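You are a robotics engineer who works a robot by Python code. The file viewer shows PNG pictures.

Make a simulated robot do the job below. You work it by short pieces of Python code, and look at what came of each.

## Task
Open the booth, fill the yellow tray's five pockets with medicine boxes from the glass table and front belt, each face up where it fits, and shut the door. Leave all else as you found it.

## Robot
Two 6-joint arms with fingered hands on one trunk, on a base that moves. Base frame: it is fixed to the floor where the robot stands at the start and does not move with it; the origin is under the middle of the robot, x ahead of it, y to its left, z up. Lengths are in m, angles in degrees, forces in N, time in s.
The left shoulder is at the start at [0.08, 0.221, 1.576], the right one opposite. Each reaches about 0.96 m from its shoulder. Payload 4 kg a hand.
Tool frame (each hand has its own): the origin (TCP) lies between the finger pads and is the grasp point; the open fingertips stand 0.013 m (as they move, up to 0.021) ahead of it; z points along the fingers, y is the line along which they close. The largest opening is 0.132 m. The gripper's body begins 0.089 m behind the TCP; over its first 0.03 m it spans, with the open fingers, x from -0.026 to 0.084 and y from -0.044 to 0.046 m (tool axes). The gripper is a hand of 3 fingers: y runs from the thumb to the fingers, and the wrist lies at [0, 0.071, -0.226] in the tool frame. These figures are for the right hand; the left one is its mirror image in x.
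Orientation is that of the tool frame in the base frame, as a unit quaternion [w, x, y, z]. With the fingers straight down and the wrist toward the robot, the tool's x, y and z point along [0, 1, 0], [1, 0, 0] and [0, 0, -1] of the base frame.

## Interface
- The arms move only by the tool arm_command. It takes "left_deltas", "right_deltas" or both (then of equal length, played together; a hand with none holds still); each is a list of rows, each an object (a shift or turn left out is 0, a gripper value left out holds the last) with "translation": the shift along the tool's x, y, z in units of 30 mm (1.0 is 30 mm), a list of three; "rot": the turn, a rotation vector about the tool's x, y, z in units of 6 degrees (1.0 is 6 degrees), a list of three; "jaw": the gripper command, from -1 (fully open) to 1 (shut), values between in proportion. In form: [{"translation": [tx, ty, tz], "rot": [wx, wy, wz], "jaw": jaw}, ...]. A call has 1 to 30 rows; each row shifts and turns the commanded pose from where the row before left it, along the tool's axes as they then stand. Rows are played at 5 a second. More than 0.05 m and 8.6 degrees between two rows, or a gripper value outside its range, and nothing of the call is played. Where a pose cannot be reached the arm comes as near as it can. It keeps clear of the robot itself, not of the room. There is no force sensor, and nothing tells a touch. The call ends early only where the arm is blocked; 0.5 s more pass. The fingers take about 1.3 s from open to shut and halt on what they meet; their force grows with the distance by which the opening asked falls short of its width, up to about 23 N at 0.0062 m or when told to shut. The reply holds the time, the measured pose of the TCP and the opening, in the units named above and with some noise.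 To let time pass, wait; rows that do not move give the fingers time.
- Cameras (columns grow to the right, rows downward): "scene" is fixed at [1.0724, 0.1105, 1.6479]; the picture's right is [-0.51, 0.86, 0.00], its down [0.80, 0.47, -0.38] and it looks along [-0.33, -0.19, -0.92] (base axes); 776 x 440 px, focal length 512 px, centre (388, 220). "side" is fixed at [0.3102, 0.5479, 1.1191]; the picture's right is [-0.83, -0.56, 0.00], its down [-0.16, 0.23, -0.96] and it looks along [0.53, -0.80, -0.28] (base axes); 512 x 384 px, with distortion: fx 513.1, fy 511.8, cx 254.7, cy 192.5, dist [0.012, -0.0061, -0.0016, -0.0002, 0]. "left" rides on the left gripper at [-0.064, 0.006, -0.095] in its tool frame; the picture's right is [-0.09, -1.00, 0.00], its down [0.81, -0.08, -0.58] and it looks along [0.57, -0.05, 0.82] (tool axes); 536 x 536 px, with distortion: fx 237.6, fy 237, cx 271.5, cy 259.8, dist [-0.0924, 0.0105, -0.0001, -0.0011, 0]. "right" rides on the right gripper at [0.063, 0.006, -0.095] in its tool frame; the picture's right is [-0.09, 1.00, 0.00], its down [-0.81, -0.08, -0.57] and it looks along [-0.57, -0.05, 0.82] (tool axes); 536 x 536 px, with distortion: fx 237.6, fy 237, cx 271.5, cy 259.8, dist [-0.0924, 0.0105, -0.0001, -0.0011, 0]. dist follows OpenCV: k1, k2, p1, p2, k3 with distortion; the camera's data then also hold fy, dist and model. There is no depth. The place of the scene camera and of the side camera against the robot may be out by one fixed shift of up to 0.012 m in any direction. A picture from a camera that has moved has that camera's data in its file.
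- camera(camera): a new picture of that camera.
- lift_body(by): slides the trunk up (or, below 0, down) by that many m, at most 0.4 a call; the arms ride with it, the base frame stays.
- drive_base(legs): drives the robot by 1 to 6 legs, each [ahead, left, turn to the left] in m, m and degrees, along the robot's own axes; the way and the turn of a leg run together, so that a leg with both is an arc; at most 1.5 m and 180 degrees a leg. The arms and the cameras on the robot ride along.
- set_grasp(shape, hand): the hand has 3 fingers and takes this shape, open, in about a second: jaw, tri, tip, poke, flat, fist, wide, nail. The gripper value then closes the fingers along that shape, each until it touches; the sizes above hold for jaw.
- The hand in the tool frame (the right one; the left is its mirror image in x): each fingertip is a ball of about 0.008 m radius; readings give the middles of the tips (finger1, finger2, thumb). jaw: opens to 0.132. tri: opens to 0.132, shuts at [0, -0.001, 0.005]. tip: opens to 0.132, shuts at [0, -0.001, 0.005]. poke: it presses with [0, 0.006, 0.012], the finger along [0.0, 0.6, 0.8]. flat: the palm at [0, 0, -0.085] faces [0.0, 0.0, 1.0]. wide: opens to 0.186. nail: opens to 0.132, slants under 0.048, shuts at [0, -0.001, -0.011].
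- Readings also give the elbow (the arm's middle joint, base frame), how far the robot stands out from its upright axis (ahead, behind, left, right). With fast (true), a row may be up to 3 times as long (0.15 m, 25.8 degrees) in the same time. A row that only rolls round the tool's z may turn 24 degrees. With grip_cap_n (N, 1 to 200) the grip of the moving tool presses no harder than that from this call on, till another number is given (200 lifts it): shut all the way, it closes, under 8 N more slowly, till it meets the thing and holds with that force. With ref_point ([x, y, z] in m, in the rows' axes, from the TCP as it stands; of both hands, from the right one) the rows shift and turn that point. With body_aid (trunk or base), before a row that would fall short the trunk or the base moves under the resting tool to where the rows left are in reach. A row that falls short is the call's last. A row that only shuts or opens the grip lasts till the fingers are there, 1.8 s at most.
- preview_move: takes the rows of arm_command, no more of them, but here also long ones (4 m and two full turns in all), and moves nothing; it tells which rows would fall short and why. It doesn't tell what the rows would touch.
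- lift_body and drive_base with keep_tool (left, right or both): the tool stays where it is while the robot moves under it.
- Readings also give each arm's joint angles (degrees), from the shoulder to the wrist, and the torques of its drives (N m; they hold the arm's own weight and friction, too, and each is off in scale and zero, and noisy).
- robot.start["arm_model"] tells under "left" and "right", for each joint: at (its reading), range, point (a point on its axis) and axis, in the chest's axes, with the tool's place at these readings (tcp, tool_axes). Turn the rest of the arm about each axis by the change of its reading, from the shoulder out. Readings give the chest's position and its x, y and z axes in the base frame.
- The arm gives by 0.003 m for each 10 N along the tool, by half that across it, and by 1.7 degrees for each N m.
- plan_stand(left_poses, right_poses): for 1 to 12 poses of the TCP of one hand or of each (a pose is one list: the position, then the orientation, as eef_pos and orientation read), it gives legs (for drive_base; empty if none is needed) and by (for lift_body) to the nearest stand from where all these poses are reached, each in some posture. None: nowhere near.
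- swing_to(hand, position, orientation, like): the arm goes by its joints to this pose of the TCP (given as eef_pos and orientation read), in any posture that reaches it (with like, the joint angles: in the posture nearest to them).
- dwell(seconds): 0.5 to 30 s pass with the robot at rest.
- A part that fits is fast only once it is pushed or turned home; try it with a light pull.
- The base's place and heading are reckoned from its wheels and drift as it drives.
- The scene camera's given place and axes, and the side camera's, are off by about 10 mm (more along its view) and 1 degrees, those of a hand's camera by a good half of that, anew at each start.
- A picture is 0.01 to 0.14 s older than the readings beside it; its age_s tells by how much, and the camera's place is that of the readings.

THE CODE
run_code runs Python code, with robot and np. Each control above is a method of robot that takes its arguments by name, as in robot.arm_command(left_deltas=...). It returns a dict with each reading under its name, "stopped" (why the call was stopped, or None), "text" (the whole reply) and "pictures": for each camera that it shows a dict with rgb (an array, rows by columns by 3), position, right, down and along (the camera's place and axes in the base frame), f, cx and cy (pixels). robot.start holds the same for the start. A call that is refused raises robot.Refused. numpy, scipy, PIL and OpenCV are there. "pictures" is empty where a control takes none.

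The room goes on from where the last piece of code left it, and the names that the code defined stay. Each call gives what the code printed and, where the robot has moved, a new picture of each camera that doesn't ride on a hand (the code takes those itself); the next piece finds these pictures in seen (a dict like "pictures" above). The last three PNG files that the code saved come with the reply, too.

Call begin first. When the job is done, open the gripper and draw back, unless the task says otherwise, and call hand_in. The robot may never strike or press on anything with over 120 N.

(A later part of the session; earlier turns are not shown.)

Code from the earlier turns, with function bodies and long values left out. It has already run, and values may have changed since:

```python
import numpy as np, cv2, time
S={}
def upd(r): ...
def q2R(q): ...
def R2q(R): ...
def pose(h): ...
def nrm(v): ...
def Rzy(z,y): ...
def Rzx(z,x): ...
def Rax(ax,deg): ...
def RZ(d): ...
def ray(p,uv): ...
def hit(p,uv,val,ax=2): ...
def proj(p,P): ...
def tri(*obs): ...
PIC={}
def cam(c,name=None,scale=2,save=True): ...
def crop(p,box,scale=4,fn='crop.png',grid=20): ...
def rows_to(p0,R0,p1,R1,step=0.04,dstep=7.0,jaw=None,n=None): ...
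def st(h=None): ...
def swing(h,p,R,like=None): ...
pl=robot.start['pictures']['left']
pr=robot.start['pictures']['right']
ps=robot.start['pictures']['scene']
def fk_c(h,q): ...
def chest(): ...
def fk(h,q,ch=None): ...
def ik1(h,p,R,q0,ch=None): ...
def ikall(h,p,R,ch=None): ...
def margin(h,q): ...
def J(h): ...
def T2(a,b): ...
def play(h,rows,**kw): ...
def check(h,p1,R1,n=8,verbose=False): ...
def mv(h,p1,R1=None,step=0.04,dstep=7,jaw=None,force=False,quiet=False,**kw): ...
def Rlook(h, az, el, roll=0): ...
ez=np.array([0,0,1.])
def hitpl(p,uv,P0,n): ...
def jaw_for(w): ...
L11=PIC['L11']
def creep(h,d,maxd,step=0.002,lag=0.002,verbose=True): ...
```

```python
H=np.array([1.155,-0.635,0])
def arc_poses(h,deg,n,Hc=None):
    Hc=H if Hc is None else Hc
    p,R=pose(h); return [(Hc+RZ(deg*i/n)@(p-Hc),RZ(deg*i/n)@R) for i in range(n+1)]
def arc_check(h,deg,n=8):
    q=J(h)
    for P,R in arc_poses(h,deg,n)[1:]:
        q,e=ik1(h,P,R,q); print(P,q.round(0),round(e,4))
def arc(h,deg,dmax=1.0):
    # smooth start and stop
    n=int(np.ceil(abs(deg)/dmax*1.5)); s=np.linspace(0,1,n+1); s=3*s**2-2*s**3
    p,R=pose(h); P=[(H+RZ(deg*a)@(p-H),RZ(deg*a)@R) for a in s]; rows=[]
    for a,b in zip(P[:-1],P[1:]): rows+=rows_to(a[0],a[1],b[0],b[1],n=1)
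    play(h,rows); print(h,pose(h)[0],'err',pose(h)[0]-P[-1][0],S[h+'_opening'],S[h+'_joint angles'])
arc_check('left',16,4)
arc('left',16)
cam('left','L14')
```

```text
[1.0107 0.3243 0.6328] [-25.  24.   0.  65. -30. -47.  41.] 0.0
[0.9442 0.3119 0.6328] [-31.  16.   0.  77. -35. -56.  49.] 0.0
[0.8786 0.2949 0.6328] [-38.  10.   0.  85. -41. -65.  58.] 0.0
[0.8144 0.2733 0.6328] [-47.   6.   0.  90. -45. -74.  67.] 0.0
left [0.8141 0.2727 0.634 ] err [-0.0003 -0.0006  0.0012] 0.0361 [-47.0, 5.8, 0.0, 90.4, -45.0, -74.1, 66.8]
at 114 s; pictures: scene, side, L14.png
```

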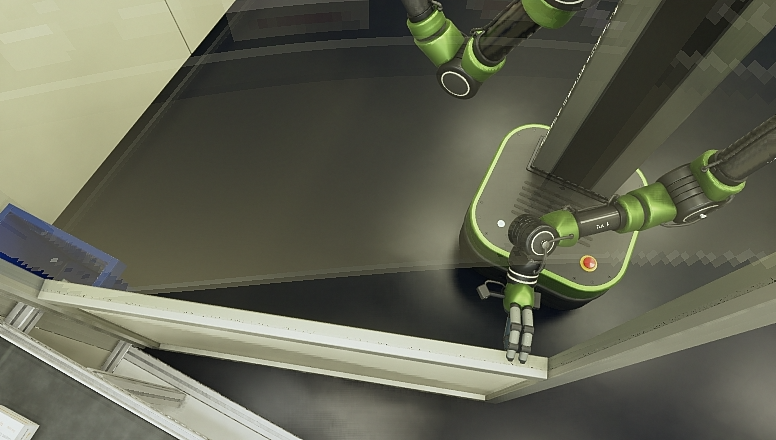

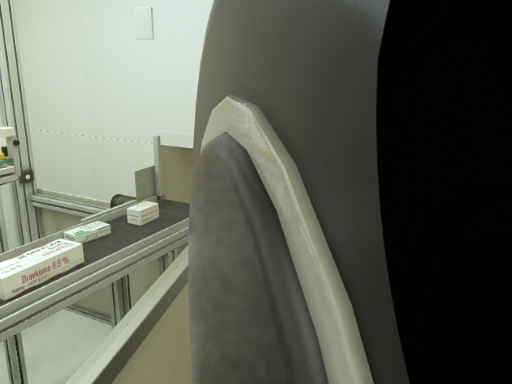

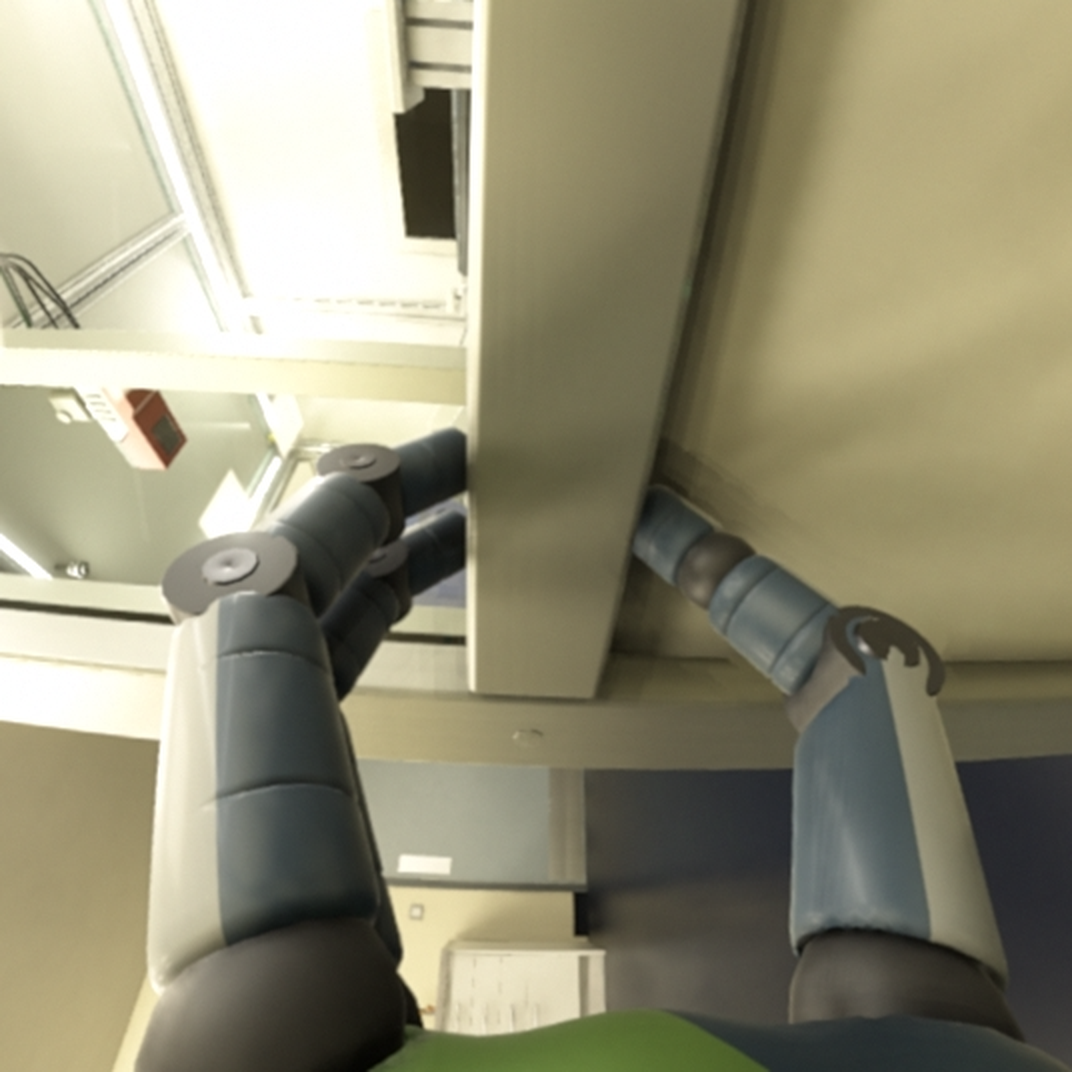

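```python
def base(): return np.array(S['robot x, y, heading'],float)
def leg_to(x,y,hd,b=None):
    b=base() if b is None else b; d=RZ(-b[2])[:2,:2]@(np.array([x,y])-b[:2]); t=(hd-b[2]+180)%360-180; a=np.radians(t)
    if abs(a)>1e-3:
        V=np.array([[np.sin(a),-(1-np.cos(a))],[1-np.cos(a),np.sin(a)]])/a; d=np.linalg.solve(V,d)
    return [float(d[0]),float(d[1]),float(t)]
def goto(x,y,hd,**kw):
    r=upd(robot.drive_base(legs=[leg_to(x,y,hd)],**kw)); print('base',S['robot x, y, heading'],S['stopped']); return r
goto(-0.03,0.02,14,keep_tool='left'); st('left')
arc_check('left',22,4)
cam('left','L14')
```

```text
base [-0.033, 0.0184, 14.5] None
left [0.8107, 0.2734, 0.6348] [0.404, 0.41, 0.577, 0.579] open 0.0362 J [-19.4, 44.1, 0.0, 30.6, -36.5, -33.0, 48.1] elb [0.2825, 0.2281, 0.8344]
t 121.5 base [-0.033, 0.0184, 14.5] chest [-0.0288, 0.0165, 1.0757] out [0.897, 0.29, 0.31, 0.876] stopped None
[0.7252 0.2362 0.6348] [-26.  27.   0.  61. -37. -51.  51.] 0.0
[0.6437 0.191  0.6348] [-35.  17.   0.  75. -42. -64.  61.] 0.0
[0.5669 0.1382 0.6348] [-46.  13.   0.  81. -47. -77.  72.] 0.0
[0.4955 0.0783 0.6348] [-58.  13.   0.  81. -50. -89.  84.] 0.0
at 122 s; pictures: scene, side, L14.png
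```

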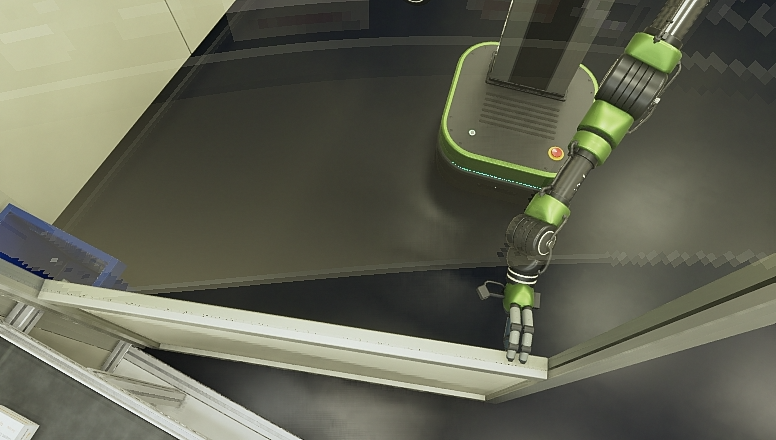

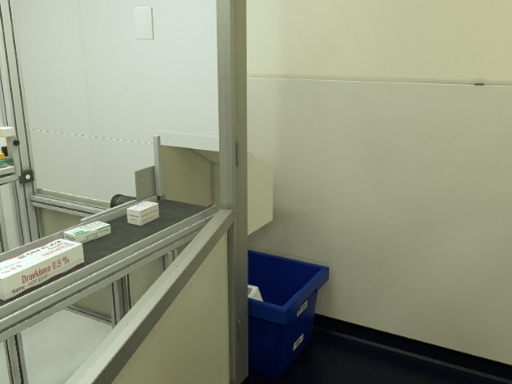

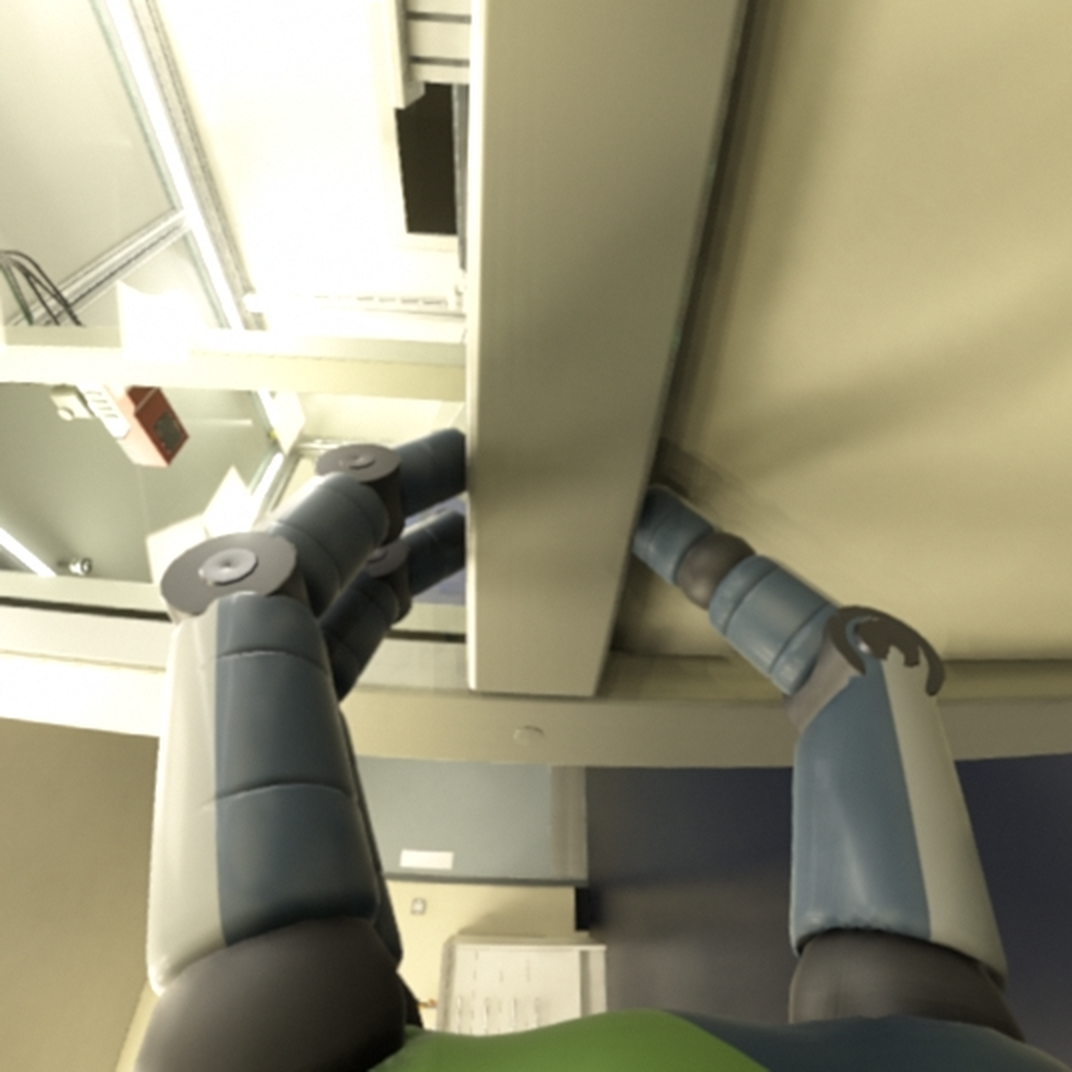

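```python
arc('left',22)
upd(robot.dwell(seconds=1))
Gp,GR=pose('left')
play('left',[{'jaw':jaw_for(0.07)}])
play('left',[{'translation':[0,0,-0.7]}]*3)
a=cam('scene',save=False)['rgb'].astype(float)
upd(robot.dwell(seconds=3))
b=cam('scene',save=False)['rgb'].astype(float); print(np.abs(a-b).mean())
st(); print(Gp,GR)
cam('left','L15')
```

```text
left [0.4975 0.0777 0.633 ] err [ 0.002  -0.0006 -0.0018] 0.0359 [-58.2, 13.1, 0.0, 81.3, -49.4, -89.7, 83.3]
1.103375898156826
left [0.449, 0.038, 0.6348] [0.284, 0.295, 0.645, 0.645] open 0.0693 J [-65.9, 12.9, 0.0, 81.4, -49.9, -95.7, 88.3] elb [0.0673, 0.1565, 0.7181]
right [0.1431, -0.7765, 1.0213] [0.643, 0.35, -0.538, 0.418] open 0.1847 J [94.0, 16.3, 0.0, 127.8, 8.5, -46.5, 78.4] elb [0.1256, -0.315, 0.7244]
t 136.1 base [-0.033, 0.0185, 14.5] chest [-0.0292, 0.016, 1.0756] out [0.493, 0.29, 0.313, 0.876] stopped None
[0.4974 0.0776 0.633 ] [[-0.6632  0.0135  0.7484]
 [ 0.7484 -0.0045  0.6633]
 [ 0.0123  0.9999 -0.0071]]
at 136 s; pictures: scene, side, L15.png
```

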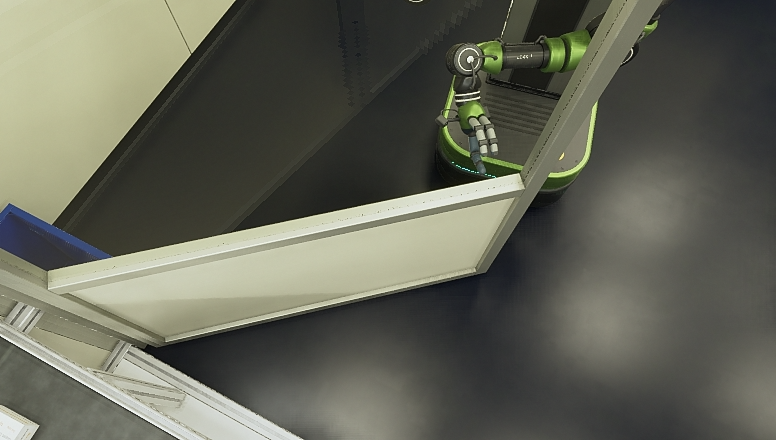

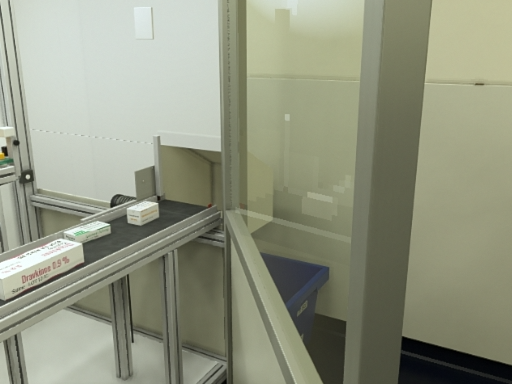

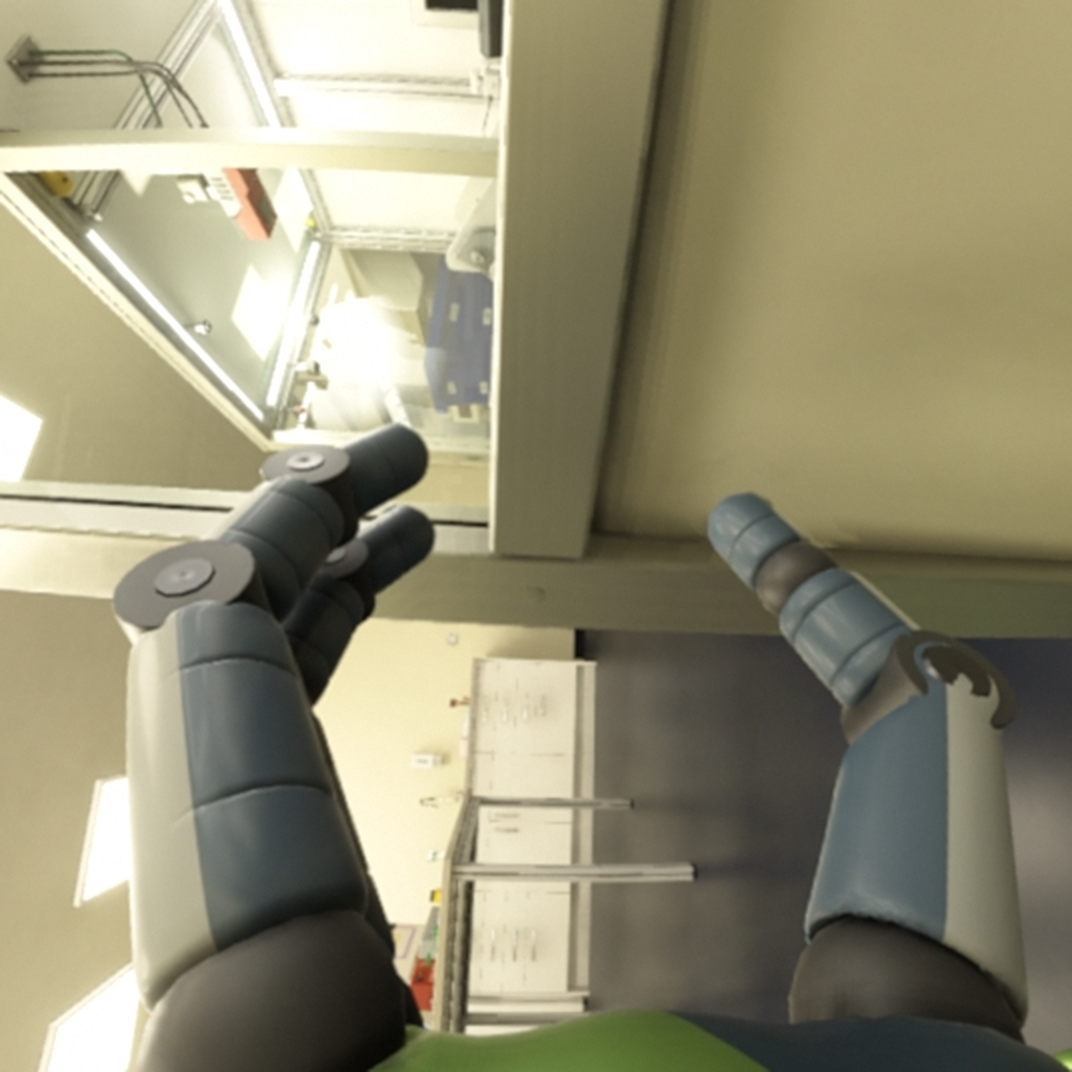

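```python
def rel(p): b=base(); return np.array([b[0],b[1],0])+RZ(b[2])@np.array(p,float)
def relR(R): return RZ(base()[2])@R
goto(-0.2,0.0,14)
print(check('left',rel([0.5,0.12,0.66]),relR(Rzy([1,0,0],ez)),verbose=True))
print(check('right',rel([0.5,-0.3,0.95]),relR(Rlook('right',0,-20)),verbose=True))
```

```text
base [-0.2025, -0.0013, 13.9] None
0.12 [-64.   7.   0.  89. -50. -93.  83.] 0.0
0.25 [-61.   2.   0.  96. -49. -89.  78.] 0.0
0.38 [-58.  -4.   0. 102. -48. -85.  73.] 0.0
0.5 [-54.  -9.   0. 108. -46. -80.  68.] 0.0
0.62 [-50. -14.   0. 113. -43. -74.  62.] 0.0
0.75 [-44. -18.   0. 117. -40. -68.  55.] 0.0
0.88 [-36. -22.   0. 120. -34. -61.  46.] 0.0
1.0 [-27. -25.   0. 123. -25. -54.  34.] 0.0
(1.1300333160401531e-08, 22.479153305224017, np.float64(12.53211410169861), array([-26.8785, -24.923 ,   0.    , 122.7373, -25.1902, -53.9286,  33.5925]))
0.12 [ 94.   5.   0. 141.  28. -51.  68.] 0.0
0.25 [ 95.  -5.   0. 147.  52. -53.  54.] 0.0141
0.38 [ 95. -13.   0. 147.  77. -58.  36.] 0.0386
0.5 [ 92. -19.   0. 147.  90. -67.  26.] 0.0484
0.62 [ 81. -23.   0. 147.  96. -72.  21.] 0.0477
0.75 [ 66. -23.   0. 147.  95. -72.  21.] 0.0366
0.88 [ 50. -19.   0. 147.  91. -71.  26.] 0.0122
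1.0 [ 36. -11.   0. 141.  90. -73.  29.] 0.0
(0.04837497314895459, 2.842170943040401e-14, np.float64(24.9685323492254), array([ 35.9959, -11.0642,   0.    , 140.8687,  90.484 , -72.7992,  28.6813]))
at 138 s; pictures: scene, side
```

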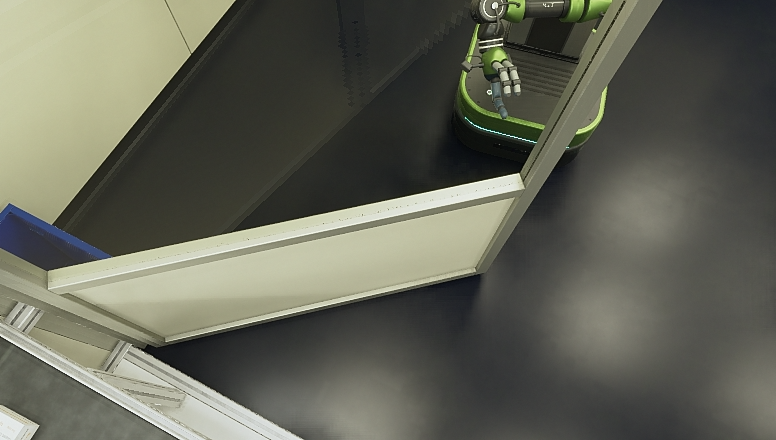

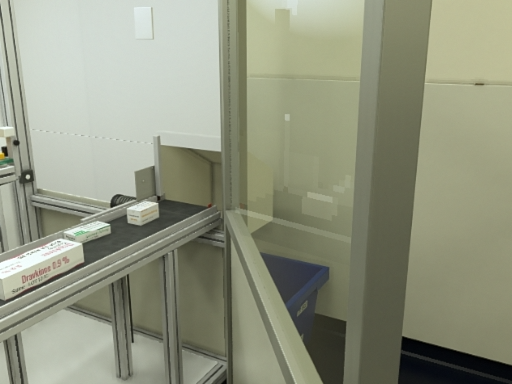

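```python
mv('left',rel([0.52,0.14,0.66]),relR(Rzy([1,0,0],ez)))
mv('right',rel([0.42,-0.62,0.95]),relR(Rlook('right',-55,-22)))
mv('right',rel([0.53,-0.3,0.95]),relR(Rlook('right',0,-20)))
goto(-0.2,0.75,0)
goto(0.1,0.85,-100)
st()
cam('right','R12');cam('left','L15')
```

```text
left at [0.2693 0.2593 0.6598] err [ 0.0007 -0.0002 -0.0002] ang 0.4 open 0.0693 J [-20.6, -23.7, 0.0, 122.2, -19.4, -52.0, 25.9]
right at [ 0.3529 -0.5024  0.9507] err [-0.0012 -0.0002  0.0007] ang 0.3 open 0.1847 J [59.8, -2.6, 0.0, 134.4, 64.9, -51.0, 38.2]
right at [ 0.3854 -0.1659  0.9509] err [ 0.0014 -0.0007  0.0009] ang 0.2 open 0.1847 J [33.3, -7.2, 0.0, 137.9, 88.4, -70.6, 29.6]
base [-0.2046, 0.7604, 0.8] None
base [0.104, 0.849, -100.3] None
left [0.1474, 0.3129, 0.6597] [0.704, 0.705, -0.063, -0.064] open 0.0693 J [-20.8, -23.7, 0.0, 122.2, -19.8, -52.2, 26.2] elb [0.3661, 0.8289, 0.7142]
right [-0.2883, 0.3806, 0.9503] [0.609, 0.39, -0.469, 0.507] open 0.1847 J [33.4, -7.2, 0.0, 137.7, 88.5, -70.6, 29.5] elb [-0.1224, 0.8166, 0.6954]
t 154.7 base [0.104, 0.849, -100.3] chest [0.1016, 0.8466, 1.0761] out [0.536, 0.29, 0.327, 0.438] stopped None
at 155 s; pictures: scene, side, R12.png, L15.png
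```

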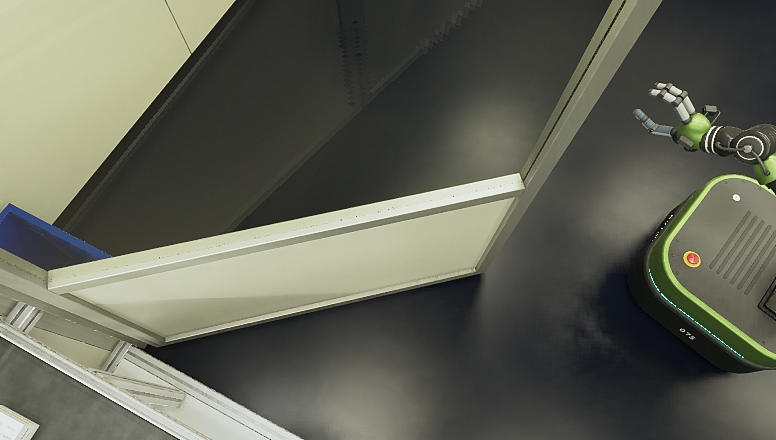

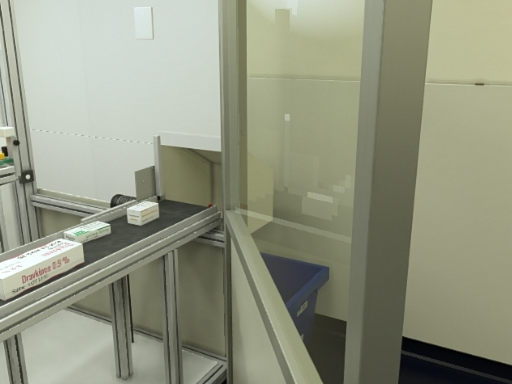

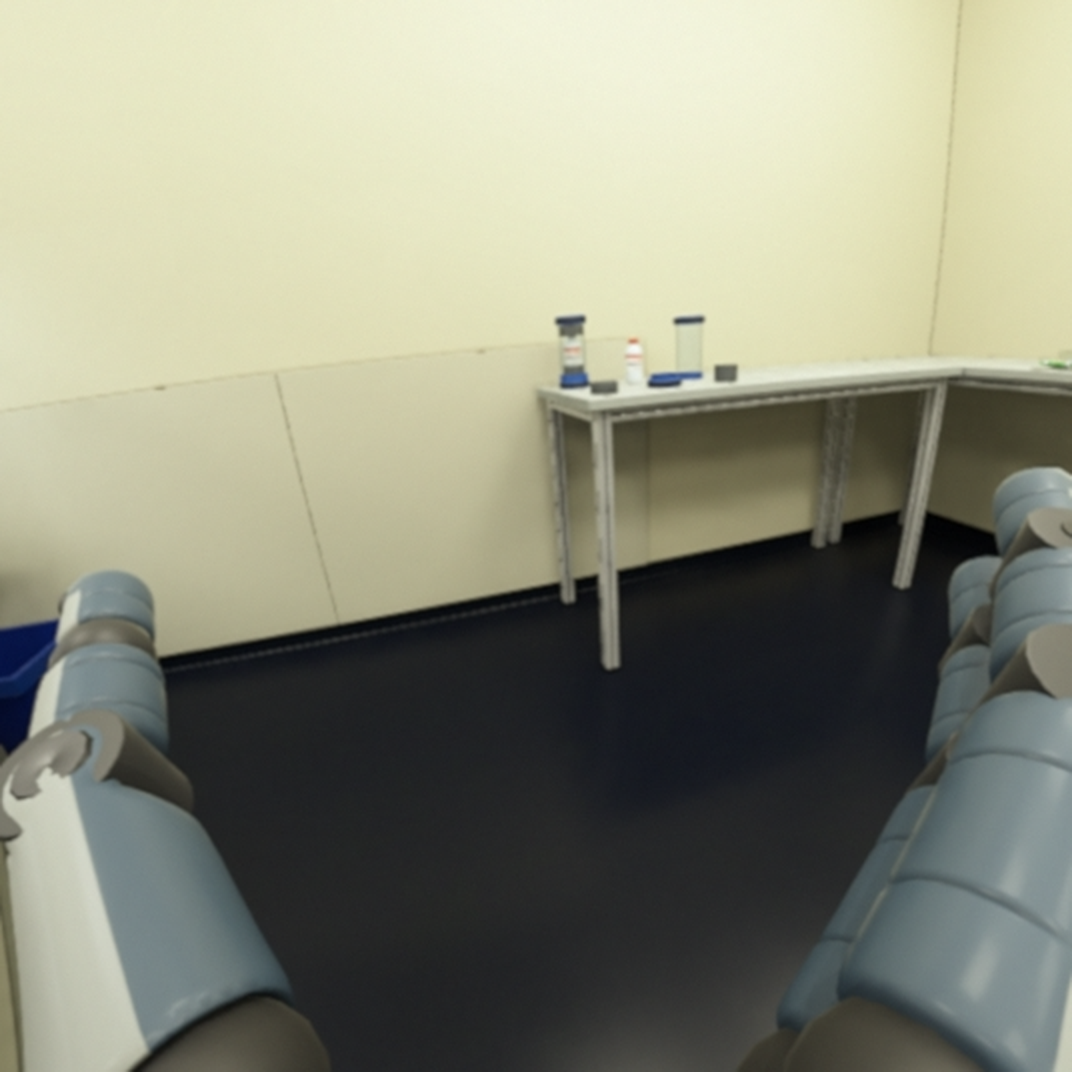

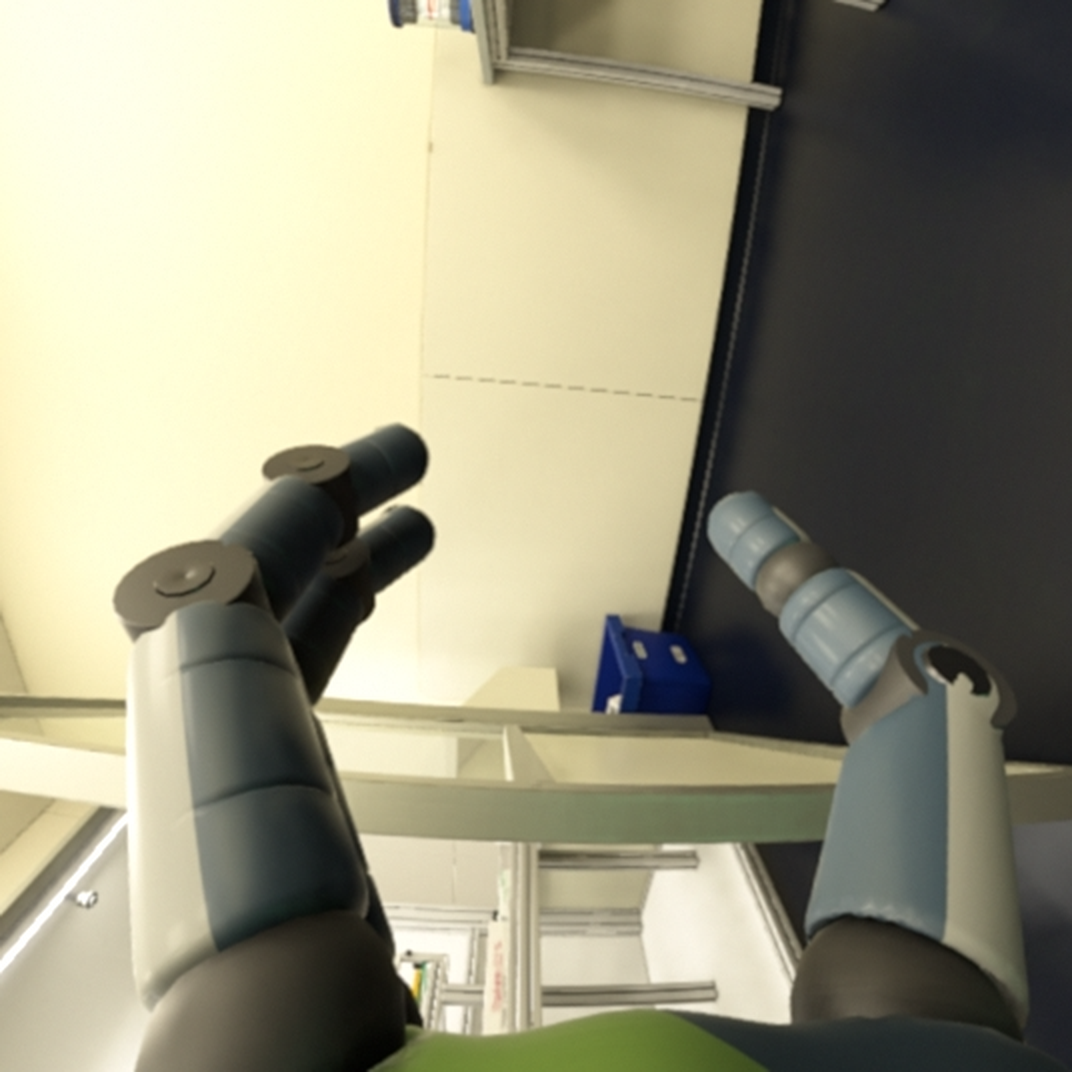

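```python
goto(0.58,0.86,-103)
def door(phi):
    u=RZ(phi)@np.array([0,1.,0]); n=RZ(phi)@np.array([1.,0,0]); return u,n   # u along door from hinge, n toward its inner side
phi=np.degrees(np.arctan2(-(Gp-H)[0],(Gp-H)[1])); print(phi)
u,n=door(phi+0.15)
Gin=H+0.96*u+0.04*n+0.637*ez
print(Gin)
mv('left',Gin+0.08*n,Rzy(-n,ez),jaw=jaw_for(0.065))
cam('left','L16')
```

```text
base [0.5854, 0.8587, -102.8] None
42.70137422609162
[0.5314 0.096  0.637 ]
left at [0.5884 0.1508 0.6367] err [-0.0017  0.0004 -0.0003] ang 0.4 open 0.0644 J [9.1, 6.8, 0.0, 89.6, 37.1, -61.5, -51.3]
at 160 s; pictures: scene, side, L16.png
```

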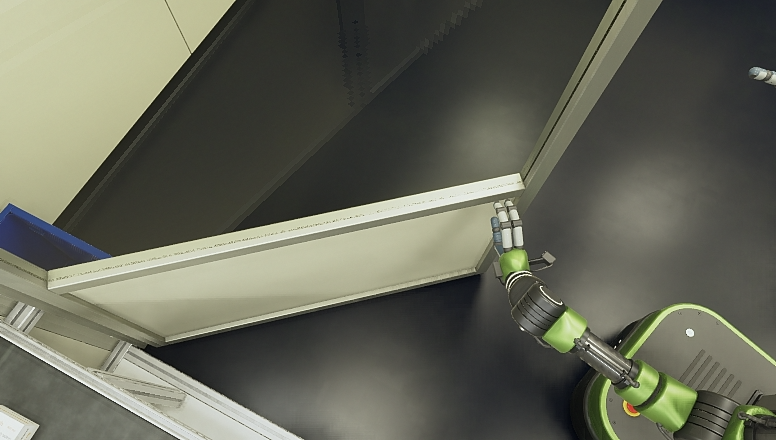

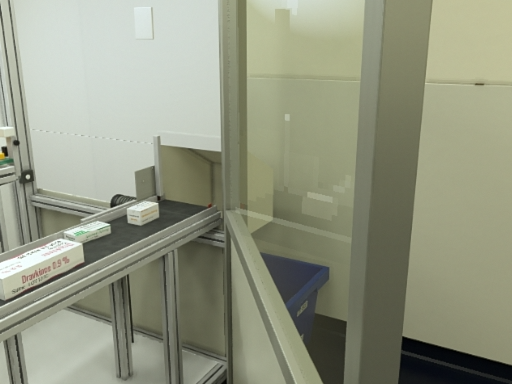

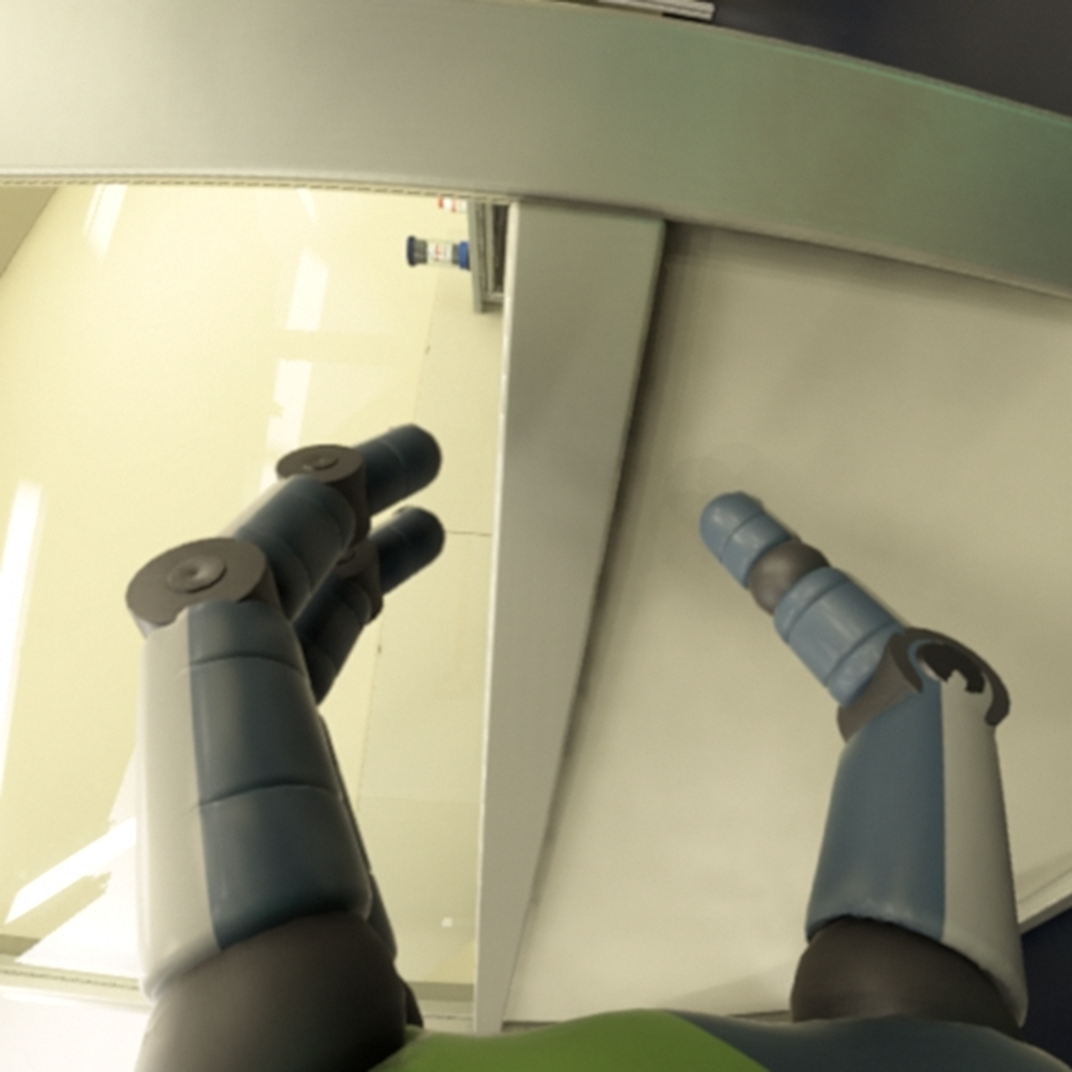

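```python
def rail_fit(p,pairs,hgt=0.0375):
    out=[]
    for a,b in pairs:
        o,d1=ray(p,np.array(a)/2);o,d2=ray(p,np.array(b)/2)
        d1=d1/np.linalg.norm(d1[:2]);d2=d2/np.linalg.norm(d2[:2])
        s=hgt/(d1[2]-d2[2]); out.append(o+s*(d1+d2)/2)
    return np.array(out)
print('ref',rail_fit(L11,[((476,582),(570,589)),((485,300),(613,310)),((498,20),(655,35))]))
P=rail_fit(PIC['L16'],[((513,203),(665,221)),((497,500),(613,508)),((484,800),(551,802))]); print(P,(P-pose('left')[0])@-n,(P-H)@u)
sc=seen['scene']
print('button start',hit(ps,(532.5,162.5),0.3),hit(ps,(455.5,125.5),0.3))
for z in (0.25,0.3,0.35):
    a=hit(ps,(532.5,162.5),z);w=hit(ps,(455.5,125.5),z);a2=hit(sc,(632,409),z);w2=hit(sc,(689.5,332.5),z)
    hd=np.degrees(np.arctan2(*(a2-w2)[1::-1])-np.arctan2(*(a-w)[1::-1]))
    print(z,a,w,hd,a2-RZ(hd)@(a-[0.0019,-0.003,0]))
print(proj(sc,pose('left')[0]))
```

```text
ref [[1.0874 0.391  0.6319]
 [1.1026 0.2881 0.632 ]
 [1.1096 0.2234 0.6319]]
[[ 0.5179  0.1697  0.6298]
 [ 0.5778  0.1138  0.6295]
 [ 0.7153 -0.0232  0.6291]] [0.0389 0.0329 0.0253] [1.0233 0.9415 0.7475]
button start [0.2131 0.1074 0.3   ] [ 0.2144 -0.151   0.3   ]
0.25 [0.1812 0.1073 0.25  ] [ 0.1826 -0.1607  0.25  ] -104.41665698477411 [0.6481 0.8244 0.    ]
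0.3 [0.2131 0.1074 0.3   ] [ 0.2144 -0.151   0.3   ] -104.41665698477408 [0.6689 0.837  0.    ]
0.35 [0.2449 0.1075 0.35  ] [ 0.2462 -0.1413  0.35  ] -104.41665698477408 [0.6897 0.8496 0.    ]
[[519.7618 228.8953]]
at 160 s; pictures: none, as the robot has not moved
```

```python
print(proj(sc,[0.8141,0.2727,0.634]),proj(sc,[0.449,0.038,0.6348]))
crop(PIC['L16'],(170,440,330,536),7,'a.png',grid=10)
mv('left',pose('left')[0]+0.06*n+0.15*ez,Rzy(RZ(25)@-n,ez))
cam('left','L17')
```

```text
[[527.8138 352.6527]] [[499.9671 156.1213]]
left at [0.6343 0.1929 0.786 ] err [ 0.0019  0.0013 -0.0007] ang 0.4 open 0.0644 J [1.5, -1.6, 0.0, 125.2, 8.4, -74.3, -9.0]
at 161 s; pictures: scene, side, a.png, L17.png
```

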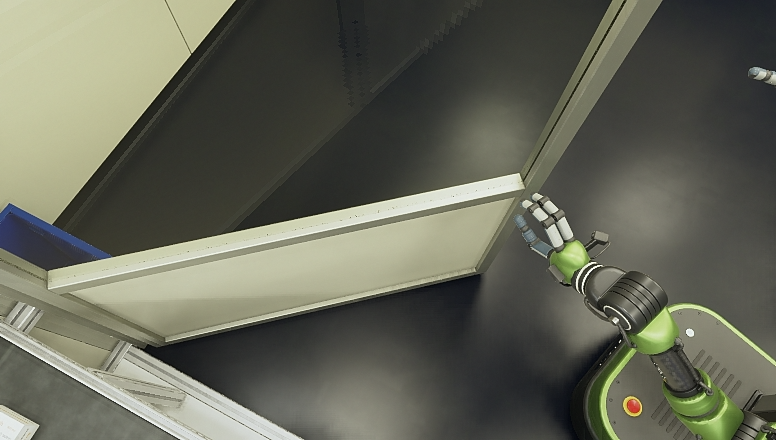

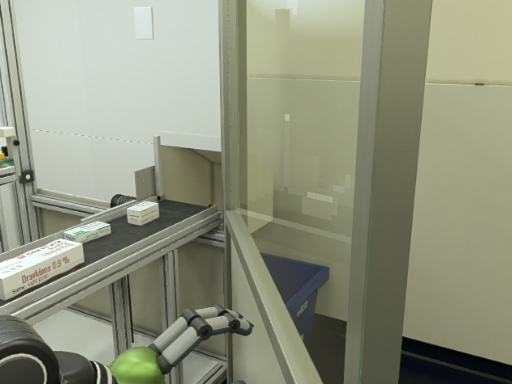

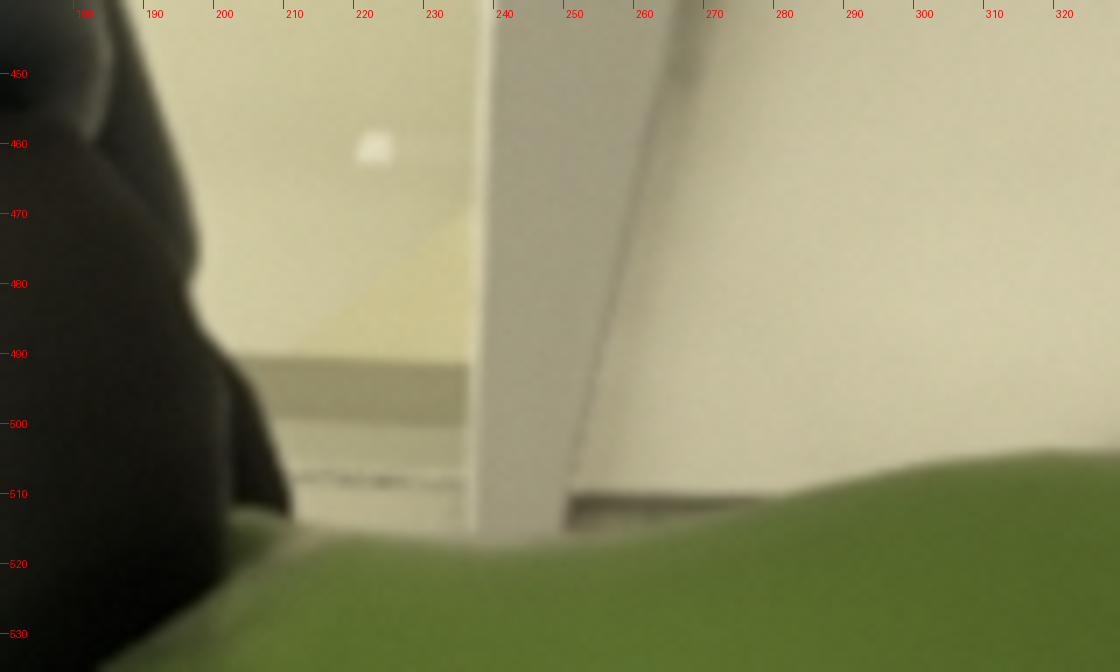

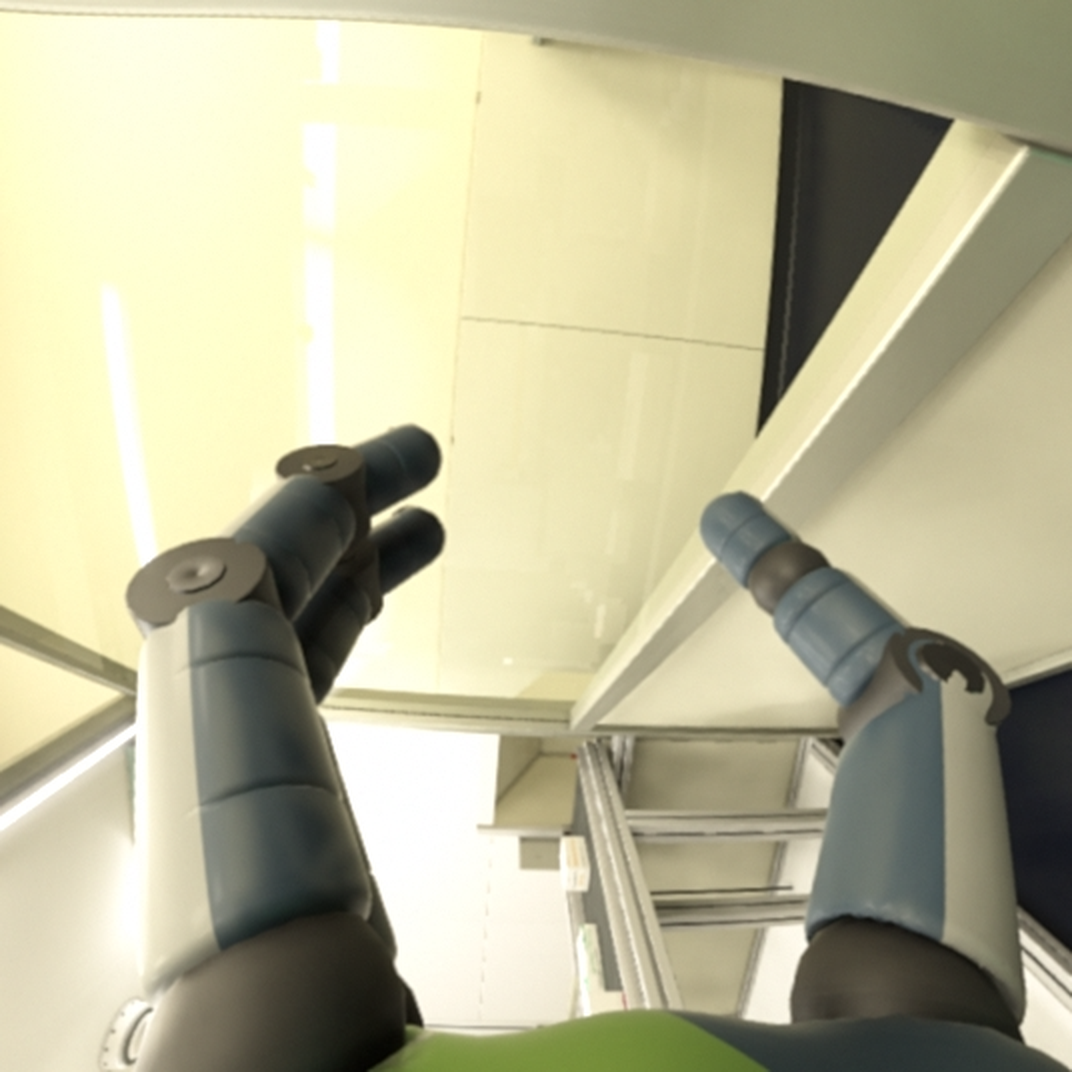

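```python
L16,L17=PIC['L16'],PIC['L17']
c,e=tri((L16,(513/2,203/2)),(L17,(1026/2,148/2)));print(c,e)
pts=np.array([hit(L17,np.array(uv)/2,c[2]) for uv in [(1026,148),(900,325),(768,497),(650,640),(572,727)]]);print(pts)
print(hit(L17,(955/2,120/2),c[2]))
o,d=ray(L17,(571/2,728/2)); d2=nrm([d[0],d[1],0])
# far end is 0.986 from the near corner
from scipy.optimize import brentq
s=brentq(lambda s:np.linalg.norm((o+s*d2-c)[:2])-0.986,0.5,2); far=o+s*d2; print(far)
uu=nrm([*(c-far)[:2],0]); phi=np.degrees(np.arctan2(-uu[0],uu[1])); print(phi)
u,n=door(phi)
Hn=c-1.026*u-0.043*n; Hn[2]=0; print(Hn,H)
```

```text
[0.5151 0.1675 0.6487] [0.0004, 0.0004]
[[ 0.5149  0.1678  0.6487]
 [ 0.5621  0.1246  0.6487]
 [ 0.6464  0.0461  0.6487]
 [ 0.8263 -0.1239  0.6487]
 [ 1.2275 -0.5123  0.6487]]
[0.4911 0.1372 0.6487]
[ 1.2297 -0.5119  0.7924]
46.44652066678495
[ 1.229  -0.5706  0.    ] [ 1.155 -0.635  0.   ]
at 161 s; pictures: none, as the robot has not moved
```

```python
H0=H.copy(); H=Hn.copy()
Gin=c-0.07*u; Gin[2]=0.6315
Rin=Rzy(-n,ez)
mv('left',Gin+0.04*n,Rin)
mv('left',Gin-0.003*n,Rin,step=0.01)
play('left',[{'jaw':1}],grip_cap_n=14)
upd(robot.dwell(seconds=0.5)); print(S['left_fingertips'],S['left_opening'])
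cam('left','L18')
arc_check('left',12,3)
```

```text
left at [0.5923 0.1461 0.6319] err [-0.0011 -0.0022  0.0004] ang 0.7 open 0.0644 J [8.1, 5.8, 0.0, 89.8, 34.9, -57.6, -48.0]
left at [0.5629 0.1175 0.6305] err [-0.0008  0.0004 -0.001 ] ang 0.4 open 0.0644 J [4.8, 10.9, 0.0, 83.6, 32.7, -55.5, -44.9]
[[-0.0123, 0.0341, 0.0044], [0.0113, 0.0341, 0.0052], [0.0, -0.0182, 0.0039]] 0.0357
[0.5165 0.0695 0.6304] [ -1.  20.   0.  71.  27. -48. -36.] 0.0
[0.4736 0.0182 0.6304] [ -6.  31.   0.  54.  22. -39. -29.] 0.0
[ 0.4344 -0.0359  0.6304] [ -9.  53.   0.  12.  26. -18. -31.] 0.0032
at 167 s; pictures: scene, side, L18.png
```

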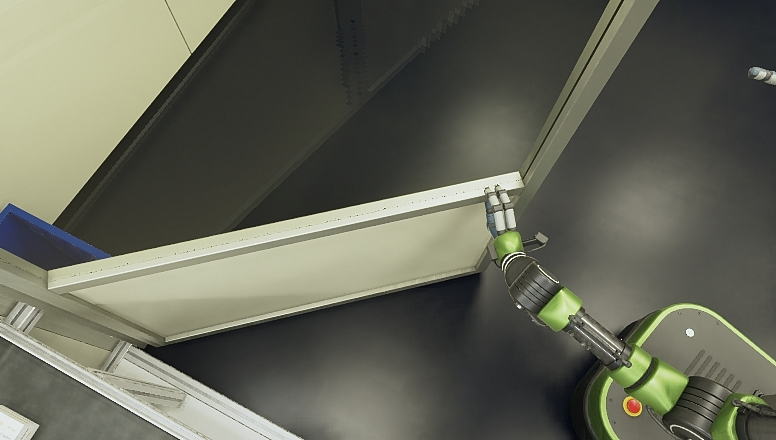

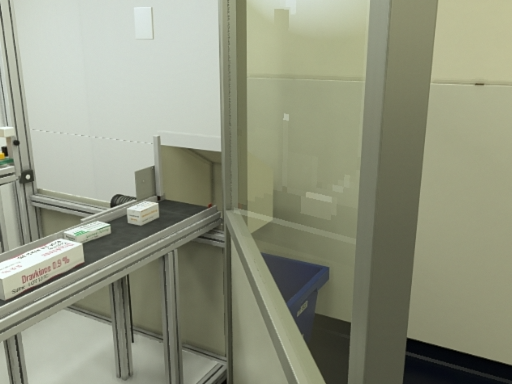

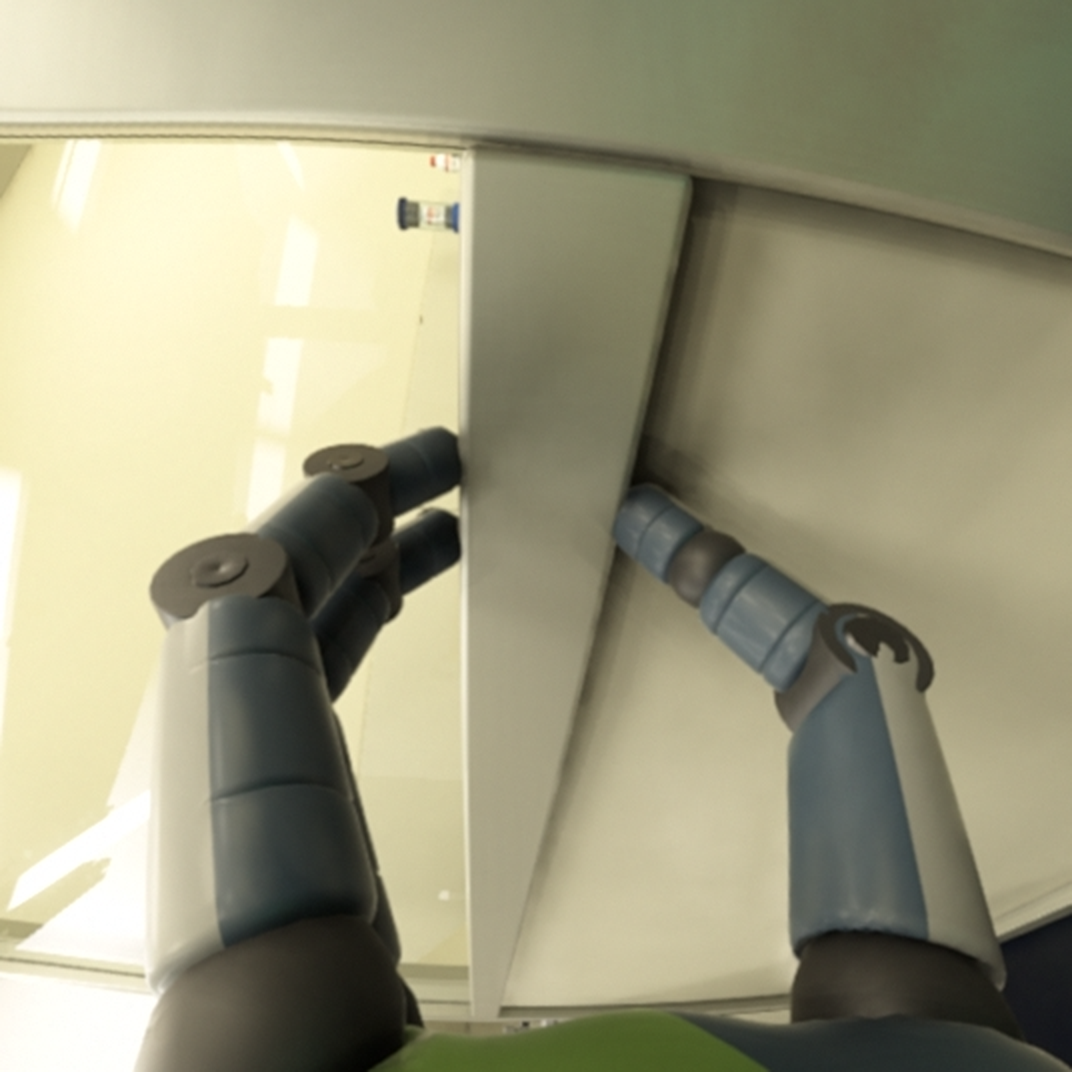

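```python
arc('left',7)
goto(0.38,0.57,-100,keep_tool='left'); st('left')
arc_check('left',21,3)
cam('left','L18')
```

```text
left [0.4841 0.0308 0.6315] err [ 0.0001 -0.0005  0.0011] 0.0357 [-4.7, 26.6, 0.0, 60.8, 22.4, -41.4, -29.6]
base [0.3794, 0.5634, -99.6] None
left [0.4828, 0.0282, 0.6307] [0.671, 0.673, -0.221, -0.219] open 0.0357 J [18.4, -21.5, 0.0, 116.1, 38.1, -60.8, -53.8] elb [0.5638, 0.55, 0.7142]
t 177.1 base [0.3794, 0.5634, -99.6] chest [0.3753, 0.5652, 1.0759] out [0.535, 0.29, 0.361, 0.438] stopped None
[ 0.4154 -0.0672  0.6307] [ -0.  -8.   0. 105.  19. -50. -26.] 0.0
[ 0.3601 -0.1701  0.6307] [ -8.   8.   0.  86.   4. -45.  -6.] 0.0
[ 0.3178 -0.279   0.6307] [-12.  29.   0.  56.  -8. -36.  11.] 0.0
at 177 s; pictures: scene, side, L18.png
```

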